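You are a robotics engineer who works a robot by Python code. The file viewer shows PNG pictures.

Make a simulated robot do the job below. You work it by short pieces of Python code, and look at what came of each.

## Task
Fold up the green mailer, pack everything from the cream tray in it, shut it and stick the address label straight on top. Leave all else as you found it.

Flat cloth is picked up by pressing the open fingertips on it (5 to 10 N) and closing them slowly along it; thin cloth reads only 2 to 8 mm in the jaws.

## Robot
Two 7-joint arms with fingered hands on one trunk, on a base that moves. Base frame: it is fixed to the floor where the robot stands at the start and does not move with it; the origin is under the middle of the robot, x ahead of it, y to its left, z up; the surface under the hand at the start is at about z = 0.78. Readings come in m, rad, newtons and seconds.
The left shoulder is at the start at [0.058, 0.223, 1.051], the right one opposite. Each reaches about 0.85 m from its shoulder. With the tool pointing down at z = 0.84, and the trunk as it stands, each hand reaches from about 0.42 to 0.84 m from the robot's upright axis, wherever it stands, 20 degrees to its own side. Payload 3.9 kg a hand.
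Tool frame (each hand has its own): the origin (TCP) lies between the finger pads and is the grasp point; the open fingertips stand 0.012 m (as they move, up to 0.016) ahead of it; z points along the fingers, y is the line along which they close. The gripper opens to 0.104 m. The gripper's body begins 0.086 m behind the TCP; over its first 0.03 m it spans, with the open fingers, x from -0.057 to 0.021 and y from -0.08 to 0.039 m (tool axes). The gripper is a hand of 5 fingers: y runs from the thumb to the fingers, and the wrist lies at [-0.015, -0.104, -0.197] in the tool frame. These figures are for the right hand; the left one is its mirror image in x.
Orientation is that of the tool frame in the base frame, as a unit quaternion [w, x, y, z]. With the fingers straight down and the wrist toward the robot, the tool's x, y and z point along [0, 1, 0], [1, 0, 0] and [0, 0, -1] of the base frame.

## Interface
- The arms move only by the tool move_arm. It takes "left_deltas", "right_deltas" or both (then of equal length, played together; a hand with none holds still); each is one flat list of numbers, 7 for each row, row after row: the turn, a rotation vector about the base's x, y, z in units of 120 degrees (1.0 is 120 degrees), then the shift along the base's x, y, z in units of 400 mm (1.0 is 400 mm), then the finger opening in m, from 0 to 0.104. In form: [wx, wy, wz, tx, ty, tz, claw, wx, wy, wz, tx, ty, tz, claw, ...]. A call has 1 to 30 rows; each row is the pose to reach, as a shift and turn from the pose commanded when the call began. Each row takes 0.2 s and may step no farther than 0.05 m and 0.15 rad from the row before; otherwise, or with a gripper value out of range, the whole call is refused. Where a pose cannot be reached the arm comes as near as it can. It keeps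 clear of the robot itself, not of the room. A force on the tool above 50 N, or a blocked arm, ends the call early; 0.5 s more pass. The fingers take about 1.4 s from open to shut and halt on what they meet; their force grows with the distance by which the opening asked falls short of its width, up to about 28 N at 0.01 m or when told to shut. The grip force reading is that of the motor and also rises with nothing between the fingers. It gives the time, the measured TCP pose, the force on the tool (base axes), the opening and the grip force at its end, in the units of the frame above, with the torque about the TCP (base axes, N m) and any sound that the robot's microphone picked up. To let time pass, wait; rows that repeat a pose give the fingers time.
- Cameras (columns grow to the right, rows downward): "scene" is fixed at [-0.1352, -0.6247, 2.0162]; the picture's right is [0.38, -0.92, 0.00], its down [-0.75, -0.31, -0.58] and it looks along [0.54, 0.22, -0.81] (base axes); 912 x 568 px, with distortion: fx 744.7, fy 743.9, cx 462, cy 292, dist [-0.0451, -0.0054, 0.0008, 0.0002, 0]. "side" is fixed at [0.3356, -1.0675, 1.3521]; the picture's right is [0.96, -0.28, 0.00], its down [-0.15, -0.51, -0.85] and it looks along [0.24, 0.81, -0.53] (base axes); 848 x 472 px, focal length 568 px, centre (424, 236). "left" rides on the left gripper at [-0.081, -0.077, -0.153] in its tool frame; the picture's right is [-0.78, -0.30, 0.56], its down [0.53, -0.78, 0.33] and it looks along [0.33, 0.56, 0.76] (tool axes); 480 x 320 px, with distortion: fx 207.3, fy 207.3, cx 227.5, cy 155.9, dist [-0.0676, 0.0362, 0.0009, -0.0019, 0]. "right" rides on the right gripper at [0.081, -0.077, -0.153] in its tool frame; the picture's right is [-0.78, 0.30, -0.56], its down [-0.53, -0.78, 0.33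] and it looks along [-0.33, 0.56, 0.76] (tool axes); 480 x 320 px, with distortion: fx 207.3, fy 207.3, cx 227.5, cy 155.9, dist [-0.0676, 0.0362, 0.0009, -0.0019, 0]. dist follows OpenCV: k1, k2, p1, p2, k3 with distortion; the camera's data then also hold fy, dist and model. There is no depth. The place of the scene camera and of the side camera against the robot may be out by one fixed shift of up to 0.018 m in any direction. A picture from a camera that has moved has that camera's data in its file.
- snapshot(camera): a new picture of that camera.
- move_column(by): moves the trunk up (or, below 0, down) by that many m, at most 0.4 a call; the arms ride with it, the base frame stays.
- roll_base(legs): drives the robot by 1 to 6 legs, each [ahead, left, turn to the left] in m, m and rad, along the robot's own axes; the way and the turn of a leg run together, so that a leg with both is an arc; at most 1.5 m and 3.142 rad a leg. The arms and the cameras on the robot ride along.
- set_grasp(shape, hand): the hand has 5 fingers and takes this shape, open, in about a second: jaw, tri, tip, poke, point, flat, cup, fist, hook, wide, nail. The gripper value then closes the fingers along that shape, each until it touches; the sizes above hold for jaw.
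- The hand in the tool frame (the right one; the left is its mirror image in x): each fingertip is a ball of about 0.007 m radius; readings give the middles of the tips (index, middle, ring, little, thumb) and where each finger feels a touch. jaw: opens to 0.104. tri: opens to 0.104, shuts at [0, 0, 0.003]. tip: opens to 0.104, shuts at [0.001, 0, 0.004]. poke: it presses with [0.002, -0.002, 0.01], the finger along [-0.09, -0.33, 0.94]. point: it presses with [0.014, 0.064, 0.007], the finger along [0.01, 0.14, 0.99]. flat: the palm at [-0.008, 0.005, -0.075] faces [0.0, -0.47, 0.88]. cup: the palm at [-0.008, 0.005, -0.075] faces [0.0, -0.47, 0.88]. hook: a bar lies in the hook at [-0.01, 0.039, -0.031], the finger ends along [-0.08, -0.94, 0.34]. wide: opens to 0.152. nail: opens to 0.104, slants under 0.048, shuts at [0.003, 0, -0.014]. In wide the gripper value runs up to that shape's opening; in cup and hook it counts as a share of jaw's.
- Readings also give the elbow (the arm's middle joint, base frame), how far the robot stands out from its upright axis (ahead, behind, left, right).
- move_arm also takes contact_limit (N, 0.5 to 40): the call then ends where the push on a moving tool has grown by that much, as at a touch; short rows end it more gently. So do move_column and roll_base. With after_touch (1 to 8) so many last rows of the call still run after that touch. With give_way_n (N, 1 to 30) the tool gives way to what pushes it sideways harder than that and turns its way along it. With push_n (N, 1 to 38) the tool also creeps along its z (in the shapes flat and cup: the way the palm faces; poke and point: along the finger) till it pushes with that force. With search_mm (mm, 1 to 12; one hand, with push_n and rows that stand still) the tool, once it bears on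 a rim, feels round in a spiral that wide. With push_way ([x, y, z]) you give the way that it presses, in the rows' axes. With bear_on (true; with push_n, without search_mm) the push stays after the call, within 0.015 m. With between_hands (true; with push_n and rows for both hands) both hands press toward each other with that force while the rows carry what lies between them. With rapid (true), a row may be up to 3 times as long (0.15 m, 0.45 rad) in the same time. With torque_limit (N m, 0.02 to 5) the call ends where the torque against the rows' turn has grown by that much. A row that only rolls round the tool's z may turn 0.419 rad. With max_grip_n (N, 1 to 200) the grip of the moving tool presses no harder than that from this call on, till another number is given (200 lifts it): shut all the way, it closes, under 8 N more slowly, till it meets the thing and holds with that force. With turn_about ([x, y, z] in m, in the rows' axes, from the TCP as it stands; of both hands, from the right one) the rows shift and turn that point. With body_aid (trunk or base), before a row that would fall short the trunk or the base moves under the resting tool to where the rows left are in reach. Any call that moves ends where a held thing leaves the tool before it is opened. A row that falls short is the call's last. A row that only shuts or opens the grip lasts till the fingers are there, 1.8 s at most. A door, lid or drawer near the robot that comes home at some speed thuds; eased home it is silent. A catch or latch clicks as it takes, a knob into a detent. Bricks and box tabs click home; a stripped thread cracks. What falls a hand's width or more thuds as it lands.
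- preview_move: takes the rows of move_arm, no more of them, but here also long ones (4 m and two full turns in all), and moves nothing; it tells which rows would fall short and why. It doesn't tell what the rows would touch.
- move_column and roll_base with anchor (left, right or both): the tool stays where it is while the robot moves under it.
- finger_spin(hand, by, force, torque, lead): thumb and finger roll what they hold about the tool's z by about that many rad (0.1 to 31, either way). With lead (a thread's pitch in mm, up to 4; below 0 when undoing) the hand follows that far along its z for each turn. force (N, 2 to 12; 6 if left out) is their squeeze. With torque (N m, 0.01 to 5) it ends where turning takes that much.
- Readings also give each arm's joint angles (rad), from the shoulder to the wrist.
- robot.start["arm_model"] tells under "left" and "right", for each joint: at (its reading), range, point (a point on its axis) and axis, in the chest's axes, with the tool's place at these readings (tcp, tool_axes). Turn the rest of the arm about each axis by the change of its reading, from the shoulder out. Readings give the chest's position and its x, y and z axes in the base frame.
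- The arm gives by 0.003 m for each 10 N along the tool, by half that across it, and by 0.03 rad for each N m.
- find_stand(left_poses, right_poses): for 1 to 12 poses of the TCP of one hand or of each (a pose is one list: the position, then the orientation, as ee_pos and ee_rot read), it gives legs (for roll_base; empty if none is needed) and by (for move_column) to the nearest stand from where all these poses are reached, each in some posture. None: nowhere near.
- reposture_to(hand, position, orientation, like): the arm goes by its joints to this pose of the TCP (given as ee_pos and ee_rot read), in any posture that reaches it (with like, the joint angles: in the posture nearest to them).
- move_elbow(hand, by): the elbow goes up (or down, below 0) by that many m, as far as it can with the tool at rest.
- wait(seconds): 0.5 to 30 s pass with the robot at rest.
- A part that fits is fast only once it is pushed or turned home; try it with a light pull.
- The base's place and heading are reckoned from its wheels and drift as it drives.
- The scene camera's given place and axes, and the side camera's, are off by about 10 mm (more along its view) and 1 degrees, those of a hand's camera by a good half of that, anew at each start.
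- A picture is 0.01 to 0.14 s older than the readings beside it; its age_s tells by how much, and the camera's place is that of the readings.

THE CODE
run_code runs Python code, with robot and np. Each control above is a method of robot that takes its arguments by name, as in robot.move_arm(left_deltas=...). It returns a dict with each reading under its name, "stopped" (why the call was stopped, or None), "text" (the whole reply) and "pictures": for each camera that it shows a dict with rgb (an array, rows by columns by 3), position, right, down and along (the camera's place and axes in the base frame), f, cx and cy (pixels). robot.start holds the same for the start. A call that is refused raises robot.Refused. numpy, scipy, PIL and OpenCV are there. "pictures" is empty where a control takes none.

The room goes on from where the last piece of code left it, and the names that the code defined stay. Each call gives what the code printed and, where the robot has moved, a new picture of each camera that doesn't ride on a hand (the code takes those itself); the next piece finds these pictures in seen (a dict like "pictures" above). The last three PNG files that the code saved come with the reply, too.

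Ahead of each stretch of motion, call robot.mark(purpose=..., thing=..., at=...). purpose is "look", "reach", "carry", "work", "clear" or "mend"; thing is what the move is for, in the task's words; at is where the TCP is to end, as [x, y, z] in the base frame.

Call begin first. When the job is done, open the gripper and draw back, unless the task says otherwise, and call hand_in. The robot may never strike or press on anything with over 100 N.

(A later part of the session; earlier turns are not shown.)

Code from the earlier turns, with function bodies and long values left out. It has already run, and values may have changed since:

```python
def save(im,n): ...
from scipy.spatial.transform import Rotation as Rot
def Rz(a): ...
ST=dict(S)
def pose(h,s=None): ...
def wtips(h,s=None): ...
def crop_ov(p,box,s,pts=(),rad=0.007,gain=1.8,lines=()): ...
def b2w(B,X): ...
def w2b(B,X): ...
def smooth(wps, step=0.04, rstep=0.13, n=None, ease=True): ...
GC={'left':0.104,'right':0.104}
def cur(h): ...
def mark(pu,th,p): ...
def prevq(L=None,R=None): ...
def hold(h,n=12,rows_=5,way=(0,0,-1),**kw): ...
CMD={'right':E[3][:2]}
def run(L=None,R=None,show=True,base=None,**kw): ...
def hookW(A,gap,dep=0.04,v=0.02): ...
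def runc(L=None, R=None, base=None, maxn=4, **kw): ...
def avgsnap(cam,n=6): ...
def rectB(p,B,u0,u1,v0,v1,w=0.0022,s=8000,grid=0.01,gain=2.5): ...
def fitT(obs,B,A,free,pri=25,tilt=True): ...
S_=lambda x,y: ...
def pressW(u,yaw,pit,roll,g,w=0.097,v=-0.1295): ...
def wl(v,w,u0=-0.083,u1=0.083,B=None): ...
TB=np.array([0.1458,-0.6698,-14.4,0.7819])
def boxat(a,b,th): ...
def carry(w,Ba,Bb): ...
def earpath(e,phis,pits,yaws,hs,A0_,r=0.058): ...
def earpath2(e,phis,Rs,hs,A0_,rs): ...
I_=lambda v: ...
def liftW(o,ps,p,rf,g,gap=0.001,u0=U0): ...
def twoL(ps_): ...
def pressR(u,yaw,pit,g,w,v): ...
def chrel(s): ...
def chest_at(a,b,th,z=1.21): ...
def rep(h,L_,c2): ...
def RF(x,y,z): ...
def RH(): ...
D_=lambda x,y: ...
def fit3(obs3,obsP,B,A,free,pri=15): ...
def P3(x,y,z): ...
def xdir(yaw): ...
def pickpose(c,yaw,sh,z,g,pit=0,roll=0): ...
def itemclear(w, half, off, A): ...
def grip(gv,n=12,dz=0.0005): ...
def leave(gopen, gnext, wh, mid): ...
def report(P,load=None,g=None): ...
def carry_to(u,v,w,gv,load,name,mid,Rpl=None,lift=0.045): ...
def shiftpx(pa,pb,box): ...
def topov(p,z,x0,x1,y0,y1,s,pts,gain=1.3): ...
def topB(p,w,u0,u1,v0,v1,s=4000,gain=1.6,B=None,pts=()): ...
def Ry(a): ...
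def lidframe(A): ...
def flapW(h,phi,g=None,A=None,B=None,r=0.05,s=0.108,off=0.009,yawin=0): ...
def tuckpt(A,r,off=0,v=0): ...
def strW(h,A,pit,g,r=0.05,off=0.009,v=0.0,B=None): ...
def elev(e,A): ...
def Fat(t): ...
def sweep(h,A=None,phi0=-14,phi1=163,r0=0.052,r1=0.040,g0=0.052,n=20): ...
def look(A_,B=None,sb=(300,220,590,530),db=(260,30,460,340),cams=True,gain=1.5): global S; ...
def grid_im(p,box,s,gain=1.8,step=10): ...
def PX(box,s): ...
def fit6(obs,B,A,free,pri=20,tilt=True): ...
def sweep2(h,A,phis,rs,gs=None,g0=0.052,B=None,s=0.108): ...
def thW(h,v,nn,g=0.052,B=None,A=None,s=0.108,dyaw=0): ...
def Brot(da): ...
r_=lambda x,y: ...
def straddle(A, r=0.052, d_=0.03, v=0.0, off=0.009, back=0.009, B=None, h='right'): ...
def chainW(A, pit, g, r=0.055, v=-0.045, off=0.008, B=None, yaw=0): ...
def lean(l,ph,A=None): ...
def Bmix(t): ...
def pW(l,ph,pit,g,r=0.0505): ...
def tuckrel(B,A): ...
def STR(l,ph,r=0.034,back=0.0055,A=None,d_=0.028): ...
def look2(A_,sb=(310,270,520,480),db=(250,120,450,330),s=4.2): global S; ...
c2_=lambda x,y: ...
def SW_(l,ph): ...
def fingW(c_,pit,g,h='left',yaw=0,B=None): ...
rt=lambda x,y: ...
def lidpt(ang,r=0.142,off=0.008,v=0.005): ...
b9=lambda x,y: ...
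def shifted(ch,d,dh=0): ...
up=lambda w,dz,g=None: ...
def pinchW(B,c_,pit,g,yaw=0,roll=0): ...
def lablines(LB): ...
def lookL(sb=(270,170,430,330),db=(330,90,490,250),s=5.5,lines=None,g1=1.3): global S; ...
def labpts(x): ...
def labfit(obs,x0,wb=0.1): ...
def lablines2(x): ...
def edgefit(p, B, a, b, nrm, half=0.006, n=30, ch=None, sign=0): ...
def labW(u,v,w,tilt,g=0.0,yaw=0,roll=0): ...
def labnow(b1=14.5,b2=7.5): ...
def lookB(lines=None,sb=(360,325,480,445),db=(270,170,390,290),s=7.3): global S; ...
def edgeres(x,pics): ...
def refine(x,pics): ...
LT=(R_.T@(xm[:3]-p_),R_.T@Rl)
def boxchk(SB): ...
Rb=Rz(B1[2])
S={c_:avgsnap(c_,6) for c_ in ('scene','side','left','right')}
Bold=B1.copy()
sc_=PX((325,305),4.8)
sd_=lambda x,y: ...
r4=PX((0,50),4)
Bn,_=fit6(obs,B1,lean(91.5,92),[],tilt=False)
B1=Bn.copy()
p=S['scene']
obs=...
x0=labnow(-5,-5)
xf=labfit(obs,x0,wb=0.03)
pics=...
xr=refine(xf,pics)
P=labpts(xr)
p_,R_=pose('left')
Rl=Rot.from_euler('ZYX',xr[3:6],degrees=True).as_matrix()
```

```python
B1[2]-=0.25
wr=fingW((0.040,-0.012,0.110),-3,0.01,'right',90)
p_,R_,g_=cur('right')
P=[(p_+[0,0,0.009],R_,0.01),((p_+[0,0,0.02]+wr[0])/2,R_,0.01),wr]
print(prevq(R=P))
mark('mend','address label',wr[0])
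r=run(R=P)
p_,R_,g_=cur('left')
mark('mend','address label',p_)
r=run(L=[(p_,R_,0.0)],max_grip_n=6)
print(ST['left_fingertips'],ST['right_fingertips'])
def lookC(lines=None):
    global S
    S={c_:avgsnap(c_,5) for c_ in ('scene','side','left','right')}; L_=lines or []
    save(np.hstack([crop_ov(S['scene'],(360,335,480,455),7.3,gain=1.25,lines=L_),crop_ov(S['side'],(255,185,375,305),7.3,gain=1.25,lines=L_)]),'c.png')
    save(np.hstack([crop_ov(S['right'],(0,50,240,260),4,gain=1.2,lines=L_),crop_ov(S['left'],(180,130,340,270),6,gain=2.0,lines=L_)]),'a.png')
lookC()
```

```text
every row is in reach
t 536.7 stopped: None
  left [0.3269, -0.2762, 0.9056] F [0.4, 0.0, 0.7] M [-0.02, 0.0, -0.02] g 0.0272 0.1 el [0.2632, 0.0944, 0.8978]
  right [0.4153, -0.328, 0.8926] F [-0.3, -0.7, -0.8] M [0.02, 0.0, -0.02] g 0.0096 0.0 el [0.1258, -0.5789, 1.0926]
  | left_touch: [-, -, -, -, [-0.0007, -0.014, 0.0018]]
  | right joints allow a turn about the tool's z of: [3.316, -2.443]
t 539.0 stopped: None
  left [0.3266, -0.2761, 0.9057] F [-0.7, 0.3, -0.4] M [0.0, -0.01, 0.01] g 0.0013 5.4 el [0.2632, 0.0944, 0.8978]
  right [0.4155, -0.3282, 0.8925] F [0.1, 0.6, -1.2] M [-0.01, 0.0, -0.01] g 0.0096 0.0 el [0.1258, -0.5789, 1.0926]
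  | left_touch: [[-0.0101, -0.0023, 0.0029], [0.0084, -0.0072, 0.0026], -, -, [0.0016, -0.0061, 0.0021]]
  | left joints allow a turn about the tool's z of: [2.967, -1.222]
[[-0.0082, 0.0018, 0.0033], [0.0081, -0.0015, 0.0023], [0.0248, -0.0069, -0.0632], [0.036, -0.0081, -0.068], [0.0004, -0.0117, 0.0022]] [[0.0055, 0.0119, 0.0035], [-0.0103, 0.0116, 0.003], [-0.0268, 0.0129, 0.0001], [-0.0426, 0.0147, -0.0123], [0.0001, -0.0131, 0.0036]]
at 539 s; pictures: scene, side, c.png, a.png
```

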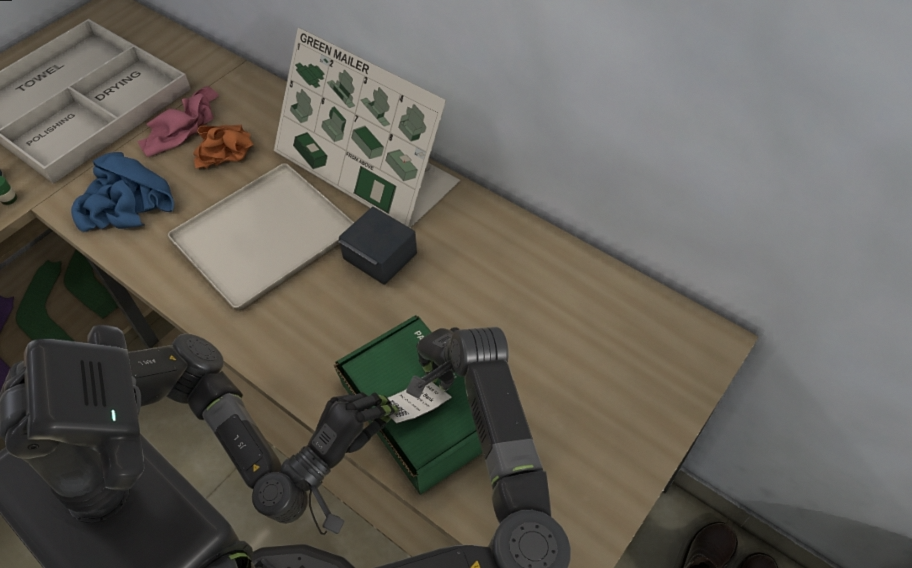

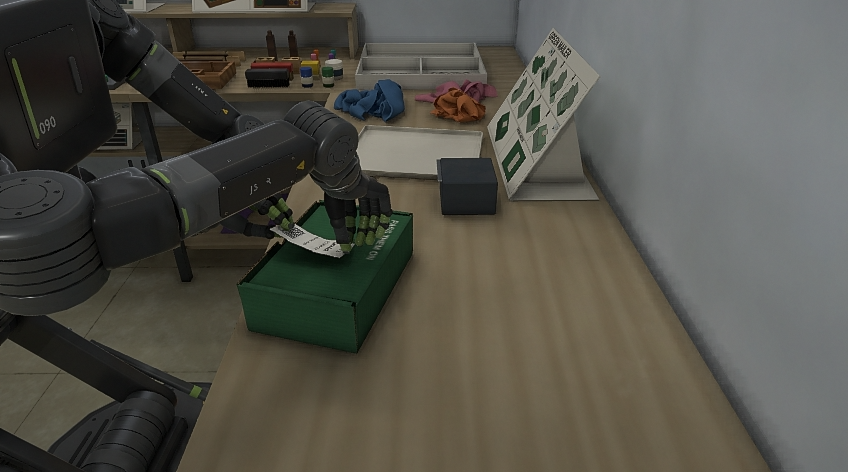

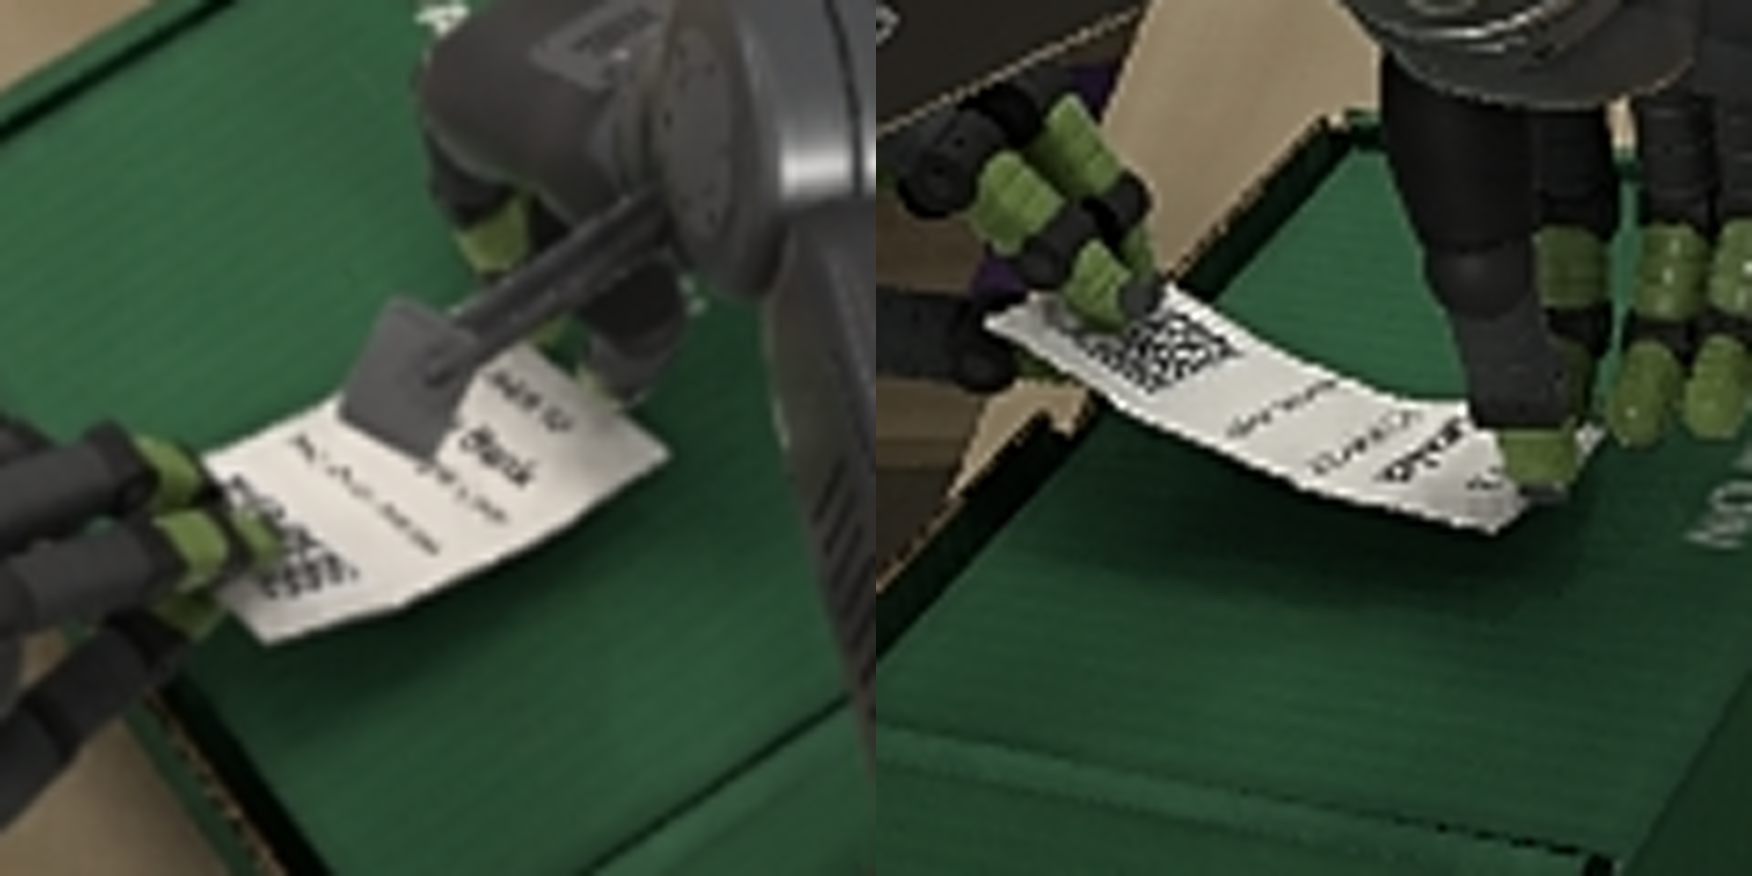

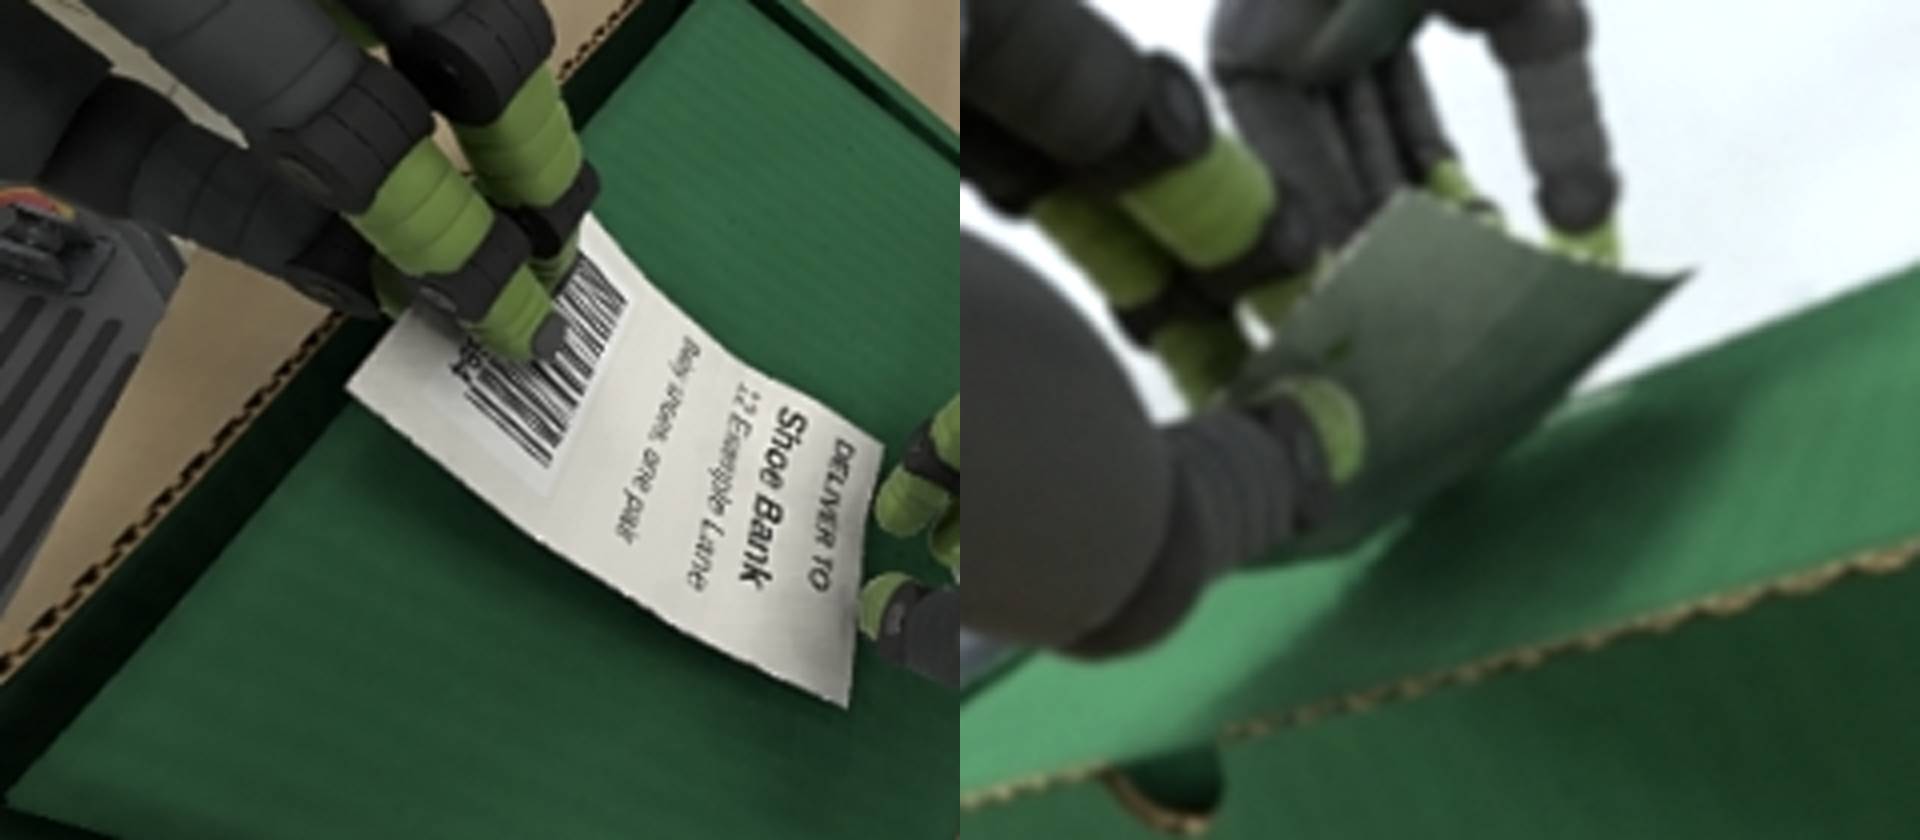

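```python
sc_=PX((360,335),7.3); sd_=lambda x,y:PX((255,185),7.3)(x-876,y); l6=lambda x,y:PX((180,130),6)(x-960,y)
obs=[(S['scene'],'R',3,sc_(672,455)),(S['scene'],'R',0,sc_(269,645)),(S['side'],'R',3,sd_(1495,535)),(S['side'],'R',0,sd_(982,321)),(S['side'],'L',3,sd_(1612,427)),
(S['right'],'R',3,r4(848,709)),(S['right'],'L',3,r4(884,443)),(S['right'],'R',0,r4(345,387)),(S['left'],'R',0,l6(1405,187)),(S['left'],'R',3,l6(1700,268))]
x0=xr.copy(); x0[5]=-15; x0[4]=30; x0[6:]=-12
xf=labfit(obs,x0,wb=0.03); print(np.round(xf,4),'yaw rel',xf[3]-B1[2])
pics=[(S['scene'],[(('L',3),('R',3),.7,.95),(('R',0),('R',1),.1,.9),(('R',1),('R',2),.1,.9),(('R',2),('R',3),.1,.9),(('L',1),('L',2),.1,.7),(('R',0),('L',0),.05,.25)]),
      (S['side'],[(('R',2),('R',3),.1,.9),(('R',1),('R',2),.1,.9),(('L',1),('L',2),.1,.9),(('L',2),('L',3),.1,.3),(('R',0),('R',1),.1,.9),(('R',0),('L',0),.05,.25)])]
xr2=refine(xf,pics); print(np.round(xr2,4),'yaw rel',xr2[3]-B1[2])
for x_ in (xf,xr2):
    P=labpts(x_); p_,R_=pose('left')
    for s in 'LR': print(s,np.round(w2b(B1,P[s]),4).tolist())
    Rl=Rot.from_euler('ZYX',x_[3:6],degrees=True).as_matrix(); print('thumb in label frame',np.round((wtips('left')[4]-x_[:3])@Rl,4),'axis in box',np.round(Rz(B1[2]).T@Rl[:,1],3))
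for h in('left','right'): print(h,np.round(w2b(B1,wtips(h)),4).tolist())
lookC(lablines2(xr2))
```

```text
res [0.8 1.4 0.3 1.2 0.6 1.2 1.1 1.2 0.8 0.8]
[  0.3204  -0.2676   0.9075 -34.6369  25.4482 -17.8506 -10.2961 -10.296 ] yaw rel -2.6821420541719583
rms 0.46
[  0.3205  -0.2655   0.9048 -36.2073  24.6845 -23.0198 -10.0397  -9.6498] yaw rel -4.252580895641895
L [[-0.0786, 0.0133, 0.1149], [-0.0442, 0.0117, 0.0985], [-0.0075, 0.0121, 0.0882], [0.0304, 0.0144, 0.0844]]
R [[-0.0719, -0.0604, 0.1362], [-0.0375, -0.062, 0.1198], [-0.0008, -0.0616, 0.1095], [0.0371, -0.0593, 0.1057]]
thumb in label frame [ 0.0125 -0.002  -0.0099] axis in box [-0.087  0.957 -0.277]
L [[-0.0799, 0.0141, 0.1093], [-0.0453, 0.0115, 0.0933], [-0.0085, 0.0114, 0.0832], [0.0293, 0.0136, 0.0789]]
R [[-0.0726, -0.0575, 0.1366], [-0.038, -0.0601, 0.1207], [-0.0012, -0.0602, 0.1105], [0.0366, -0.058, 0.1063]]
thumb in label frame [ 0.0125 -0.0036 -0.0081] axis in box [-0.095  0.93  -0.355]
left [[-0.0604, -0.0349, 0.125], [-0.0653, -0.0195, 0.1206], [-0.1298, -0.0114, 0.14], [-0.1365, -0.0011, 0.1396], [-0.068, -0.0288, 0.1122]]
right [[0.032, -0.013, 0.1064], [0.0478, -0.0132, 0.1069], [0.0643, -0.0118, 0.1096], [0.0802, -0.0092, 0.1218], [0.0374, -0.0379, 0.1078]]
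at 539 s; pictures: c.png, a.png
```

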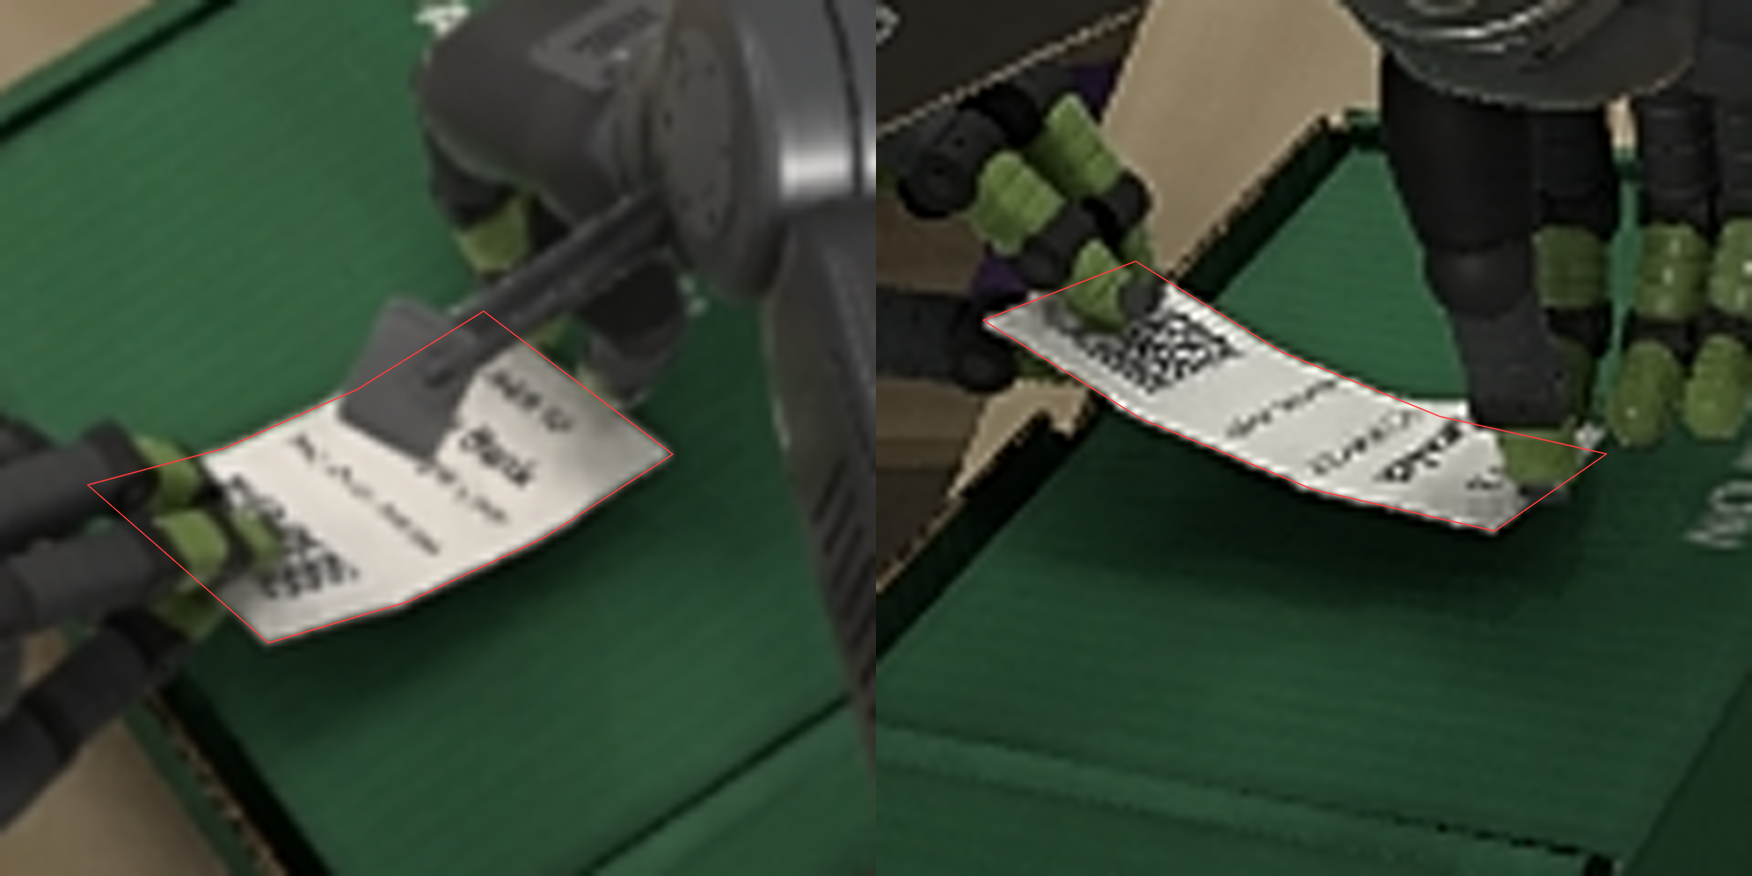

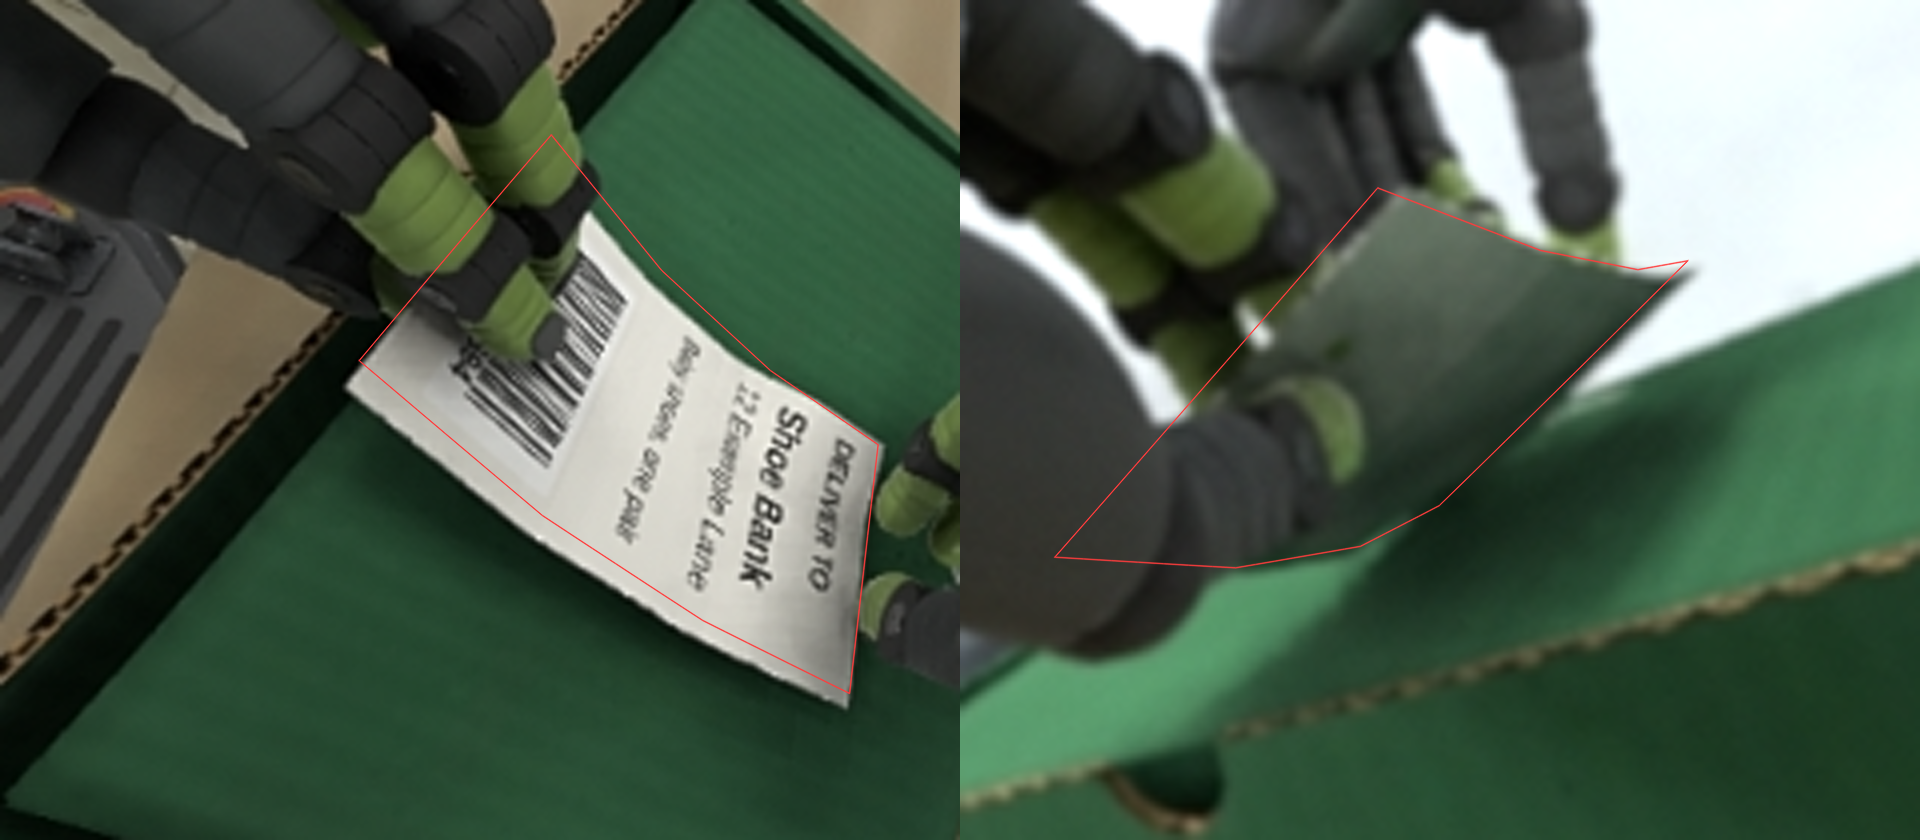

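```python
xm=(xf+xr2)/2; xm[5]=-19.5
Rl=Rot.from_euler('ZYX',xm[3:6],degrees=True).as_matrix(); p_,R_=pose('left')
LT=(R_.T@(xm[:3]-p_),R_.T@Rl)
wa=labW(-0.072,-0.0225,0.122,25,yaw=-1,roll=-6); wb=labW(-0.053,-0.020,0.115,25)
PL=smooth([(p_,R_,0.0),wa,wb],step=0.006,rstep=0.06)
pr,Rr,_=cur('right'); PR=[(pr+[0,0,0.008*k],Rr,0.01) for k in (1,2)]
for w in PL: print(np.round(w2b(B1,w[0]+w[1]@np.array(ST['left_fingertips'][4])),4),np.round(w2b(B1,w[0]+w[1]@[0,-0.031,-0.044]),4),np.round(w2b(B1,w[0]+w[1]@[-0.081,-0.077,-0.153]),3))
print(prevq(L=PL,R=PR))
mark('mend','address label',wb[0])
r=runc(L=PL,R=PR)
lookC(lablines2(labnow(-12,-10)))
print(ST['left_fingertips'])
```

```text
[-0.0678 -0.0283  0.1119] [-0.1172 -0.0366  0.1124] [-0.221 -0.135  0.119]
[-0.0672 -0.0278  0.1113] [-0.1167 -0.0354  0.1113] [-0.222 -0.133  0.113]
[-0.0661 -0.0272  0.1103] [-0.1157 -0.034   0.1098] [-0.223 -0.13   0.105]
[-0.0646 -0.0265  0.1091] [-0.1143 -0.0326  0.1081] [-0.223 -0.126  0.098]
[-0.0617 -0.0259  0.1076] [-0.1115 -0.0315  0.1064] [-0.221 -0.123  0.093]
[-0.0566 -0.025   0.1056] [-0.1064 -0.0301  0.1042] [-0.216 -0.121  0.088]
[-0.0508 -0.0239  0.1035] [-0.1006 -0.0286  0.102 ] [-0.211 -0.118  0.084]
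[-0.0454 -0.0229  0.1017] [-0.0953 -0.0273  0.1   ] [-0.206 -0.116  0.08 ]
every row is in reach
t 541.2 stopped: None
  left [0.3474, -0.2865, 0.8937] F [-0.1, 0.3, 0.1] M [0.0, -0.02, 0.0] g 0.0 5.9 el [0.2902, 0.1004, 0.923]
  right [0.4152, -0.3288, 0.908] F [0.5, -0.4, 0.0] M [0.0, 0.02, 0.01] g 0.0096 0.0 el [0.1269, -0.5796, 1.1036]
  | left_touch: [[-0.0083, -0.0039, 0.0029], [0.0078, -0.0068, 0.0028], -, -, [-0.0001, -0.0065, 0.0023]]
  | left joints allow a turn about the tool's z of: [2.618, -1.571]
  | right joints allow a turn about the tool's z of: [3.665, -2.443]
[[-0.0076, 0.0012, 0.0039], [0.009, -0.0015, 0.0027], [0.0248, -0.0056, -0.0645], [0.0359, -0.0066, -0.0705], [-0.001, -0.0123, 0.002]]
at 541 s; pictures: scene, side, c.png, a.png
```

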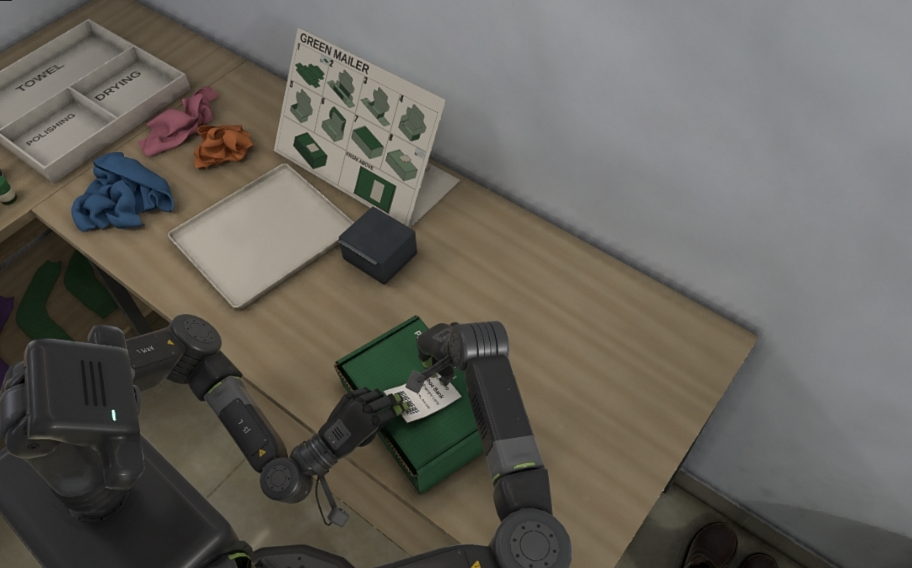

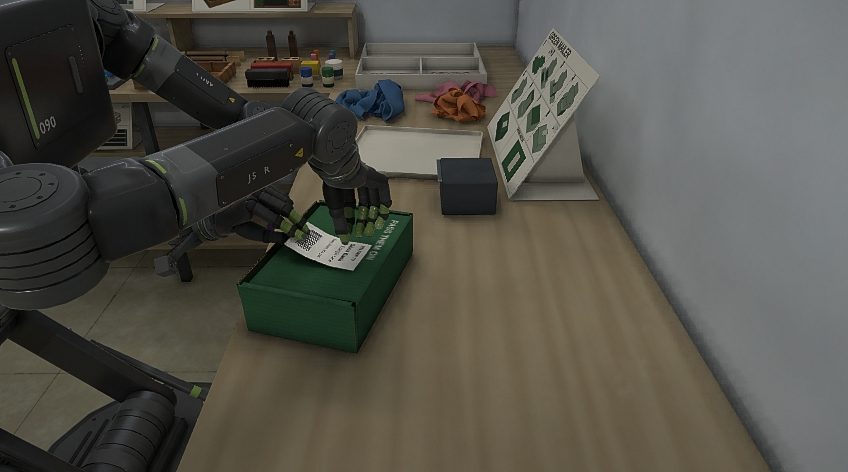

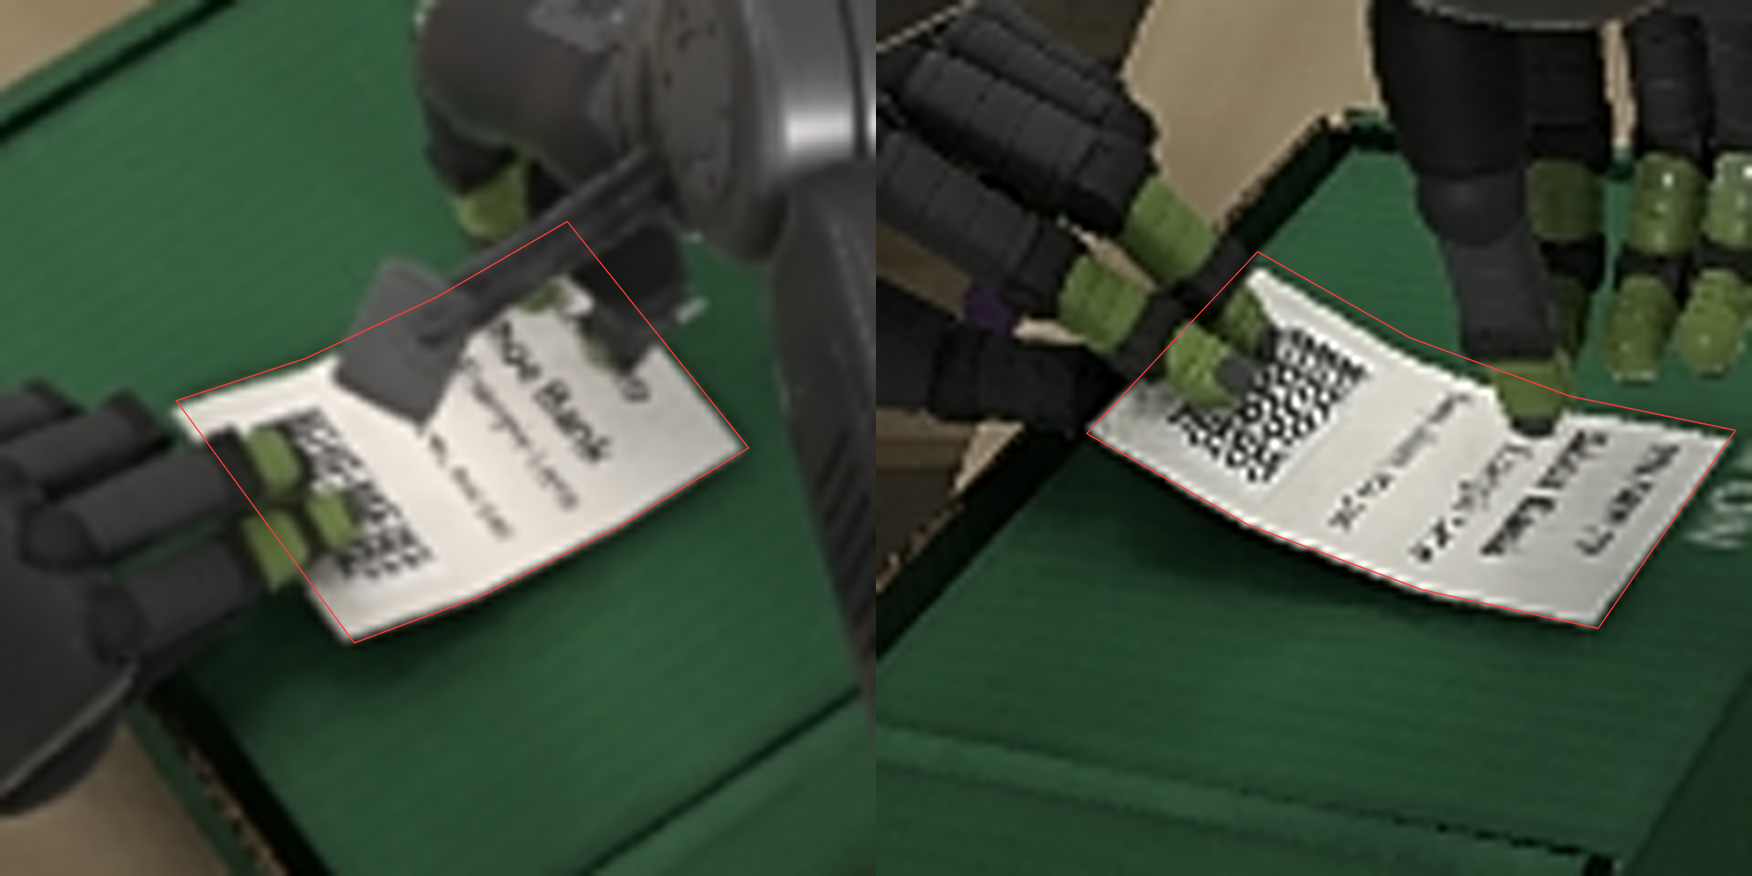

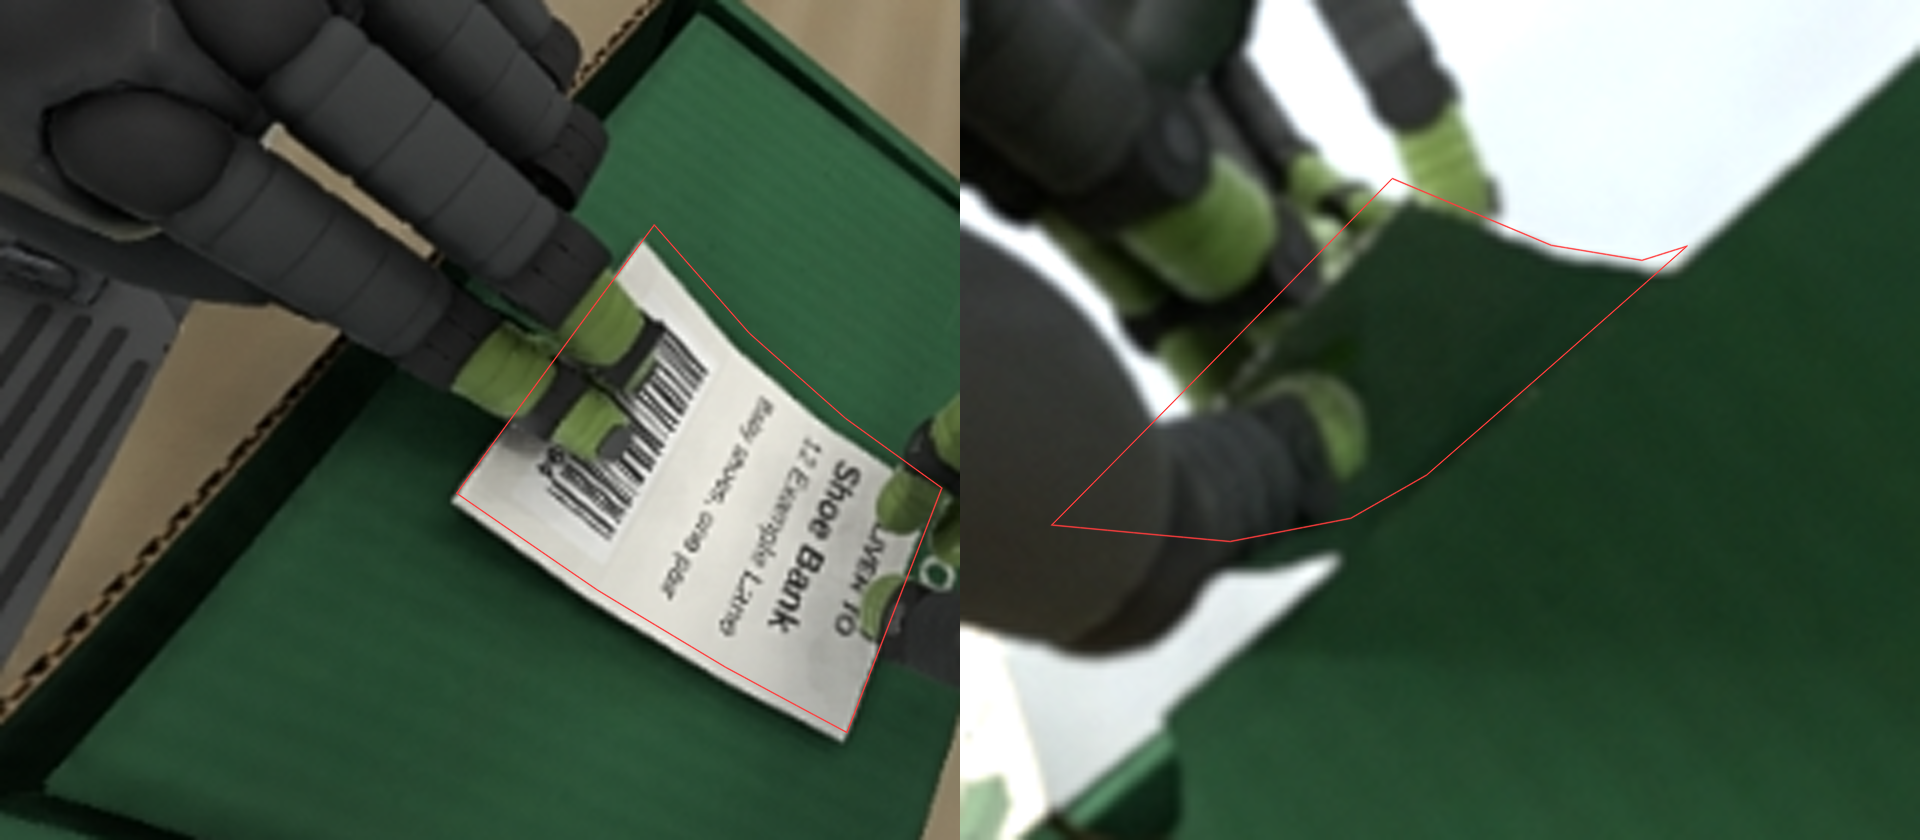

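```python
pics=[(S['scene'],[(('L',3),('R',3),.7,.95),(('R',0),('R',1),.1,.9),(('R',1),('R',2),.1,.9),(('R',2),('R',3),.1,.9),(('L',0),('L',1),.1,.9),(('R',0),('L',0),.05,.22)]),
      (S['side'],[(('R',2),('R',3),.1,.9),(('R',1),('R',2),.1,.9),(('L',1),('L',2),.05,.5),(('L',2),('L',3),.15,.9),(('R',0),('R',1),.1,.9),(('L',0),('L',1),.1,.9),(('L',3),('R',3),.3,.95)])]
xr=refine(labnow(-12,-10),pics); xr=refine(xr,pics); print(np.round(xr,4),'yaw rel',xr[3]-B1[2])
P=labpts(xr)
for s in 'LR': print(s,np.round(w2b(B1,P[s]),4).tolist())
p=S['side']
print('label far',edgefit(p,B1,(0.055,-0.053,0.0845),(0.055,0.0,0.0845),(1,0,0),ch=2,sign=-1,half=0.005))
print('box back',edgefit(p,B1,(0.088,-0.11,0.084),(0.088,0.11,0.084),(1,0,0),ch=1,sign=-1,half=0.004), 'right bottom',edgefit(p,B1,(-0.07,-0.133,0.0),(0.075,-0.133,0.0),(0,1,0),ch=0,sign=-1,half=0.008))
p=S['scene']; print('left',edgefit(p,B1,(-0.075,0.134,0.085),(0.075,0.134,0.085),(0,1,0),ch=0,sign=1),'lid front',edgefit(p,B1,(-0.082,-0.11,0.079),(-0.082,-0.05,0.079),(1,0,0),ch=1,sign=1,half=0.004))
for h in('left','right'): print(h,np.round(w2b(B1,wtips(h)),4).tolist())
```

```text
rms 0.2
rms 0.2
[  0.342   -0.2744   0.8923 -33.647   25.6086  -3.4337 -13.8001 -11.2374] yaw rel -1.6922996500807024
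L [[-0.0532, 0.0206, 0.1083], [-0.0188, 0.0195, 0.0918], [0.0185, 0.019, 0.084], [0.0567, 0.0188, 0.0836]]
R [[-0.0535, -0.0563, 0.1125], [-0.0191, -0.0573, 0.096], [0.0183, -0.0579, 0.0882], [0.0564, -0.0581, 0.0878]]
label far (0.0005, -1.91, 0.0001)
box back (0.0016, 0.23, 0.0002) right bottom (-0.001, -0.19, 0.0003)
left (0.0001, 0.07, 0.0001) lid front (0.001, -0.09, 0.0001)
left [[-0.0376, -0.0323, 0.1101], [-0.0411, -0.0159, 0.1112], [-0.1062, -0.0098, 0.1338], [-0.113, 0.0004, 0.1371], [-0.0449, -0.0242, 0.0996]]
right [[0.0321, -0.0136, 0.1219], [0.0479, -0.0139, 0.1224], [0.0644, -0.0124, 0.1251], [0.0802, -0.0099, 0.1373], [0.0375, -0.0386, 0.1233]]
at 541 s; pictures: none, as the robot has not moved
```

```python
pr,Rr=CMD['right']
P1=[(pr+[0,0,-d],Rr,0.01) for d in (0.010,0.020)]
P2=[(pr+[0,0,-d],Rr,0.01) for d in (0.024,0.028,0.032,0.036)]
mark('work','address label',pr+[0,0,-0.031])
r=run(R=P1+P2,base='cmd',contact_limit=4)
r=hold('right',n=10,rows_=3)
p_,R_,g_=cur('left')
mark('clear','address label',p_)
r=run(L=[(p_,R_,0.019)])
print(ST['left_fingertips'])
for h in('left','right'): print(h,np.round(w2b(B1,wtips(h)),4).tolist())
lookC()
```

```text
t 543.5 stopped: stopped in row 6 (right hand): the force on the tool changed by as much as was asked; the commanded pose now lies on the row's line, as far along as the tool got
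  left [0.3475, -0.287, 0.8934] F [0.1, -1.3, 0.2] M [0.03, 0.02, 0.01] g 0.0 6.1 el [0.2853, 0.1027, 0.9221]
  right [0.4145, -0.3279, 0.8767] F [0.8, 0.2, 2.0] M [-0.01, 0.0, 0.03] g 0.0105 0.1 el [0.1246, -0.5802, 1.0916]
  | left_touch: [[-0.0087, -0.0033, 0.0026], [0.0074, -0.0065, 0.0026], -, -, [0.0, -0.0064, 0.0034]]
  | right_touch: [-, [-0.0137, 0.009, 0.0107], -, -, -]
  | right joints allow a turn about the tool's z of: [3.316, -2.443]
  | stopped in row 6 (right hand): the force on the tool changed by as much as was asked; the commanded pose now lies on the row's line, as far along as the tool got
t 544.3 stopped: None
  left [0.3475, -0.2869, 0.8935] F [1.6, -1.1, 0.1] M [-0.03, -0.02, -0.04] g 0.0 5.7 el [0.2853, 0.1027, 0.9221]
  right [0.4146, -0.3278, 0.8764] F [0.0, 2.3, 8.7] M [0.06, 0.02, 0.0] g 0.0107 0.1 el [0.1232, -0.5779, 1.0884]
  | left_touch: [[-0.009, -0.0041, 0.0028], [0.0084, -0.0063, 0.0026], -, -, [0.0002, -0.0061, 0.0032]]
  | right_touch: [[0.0074, 0.0128, 0.0118], [-0.0113, 0.0093, 0.0113], -, -, [0.0033, -0.0171, 0.0119]]
  | right joints allow a turn about the tool's z of: [3.316, -2.443]
t 546.0 stopped: None
  left [0.3463, -0.2879, 0.8958] F [0.5, -3.3, 1.1] M [-0.06, 0.06, 0.02] g 0.0263 0.1 el [0.2867, 0.1016, 0.9226]
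  right [0.4145, -0.3274, 0.8764] F [-1.5, 0.2, 10.6] M [0.03, -0.11, 0.06] g 0.0112 0.1 el [0.1226, -0.578, 1.0886]
  | left_touch: [-, -, -, -, [-0.002, -0.0427, -0.014]]
  | right_touch: [[0.0086, 0.0126, 0.0118], [-0.0118, 0.0089, 0.0113], -, -, [0.0027, -0.0165, 0.0121]]
  | left joints allow a turn about the tool's z of: [2.618, -1.571]
[[-0.0081, 0.0166, 0.004], [0.0087, 0.0146, 0.004], [0.0246, -0.0071, -0.0565], [0.036, -0.0084, -0.0619], [0.0004, -0.0246, 0.0027]]
left [[-0.032, -0.0368, 0.1263], [-0.0342, -0.0201, 0.1276], [-0.0996, -0.0102, 0.1315], [-0.106, 0.0003, 0.1343], [-0.049, -0.0227, 0.0904]]
right [[0.0312, -0.0125, 0.089], [0.0475, -0.0126, 0.0899], [0.063, -0.0116, 0.0937], [0.0788, -0.0091, 0.106], [0.0362, -0.0378, 0.0916]]
at 546 s; pictures: scene, side, c.png, a.png
```

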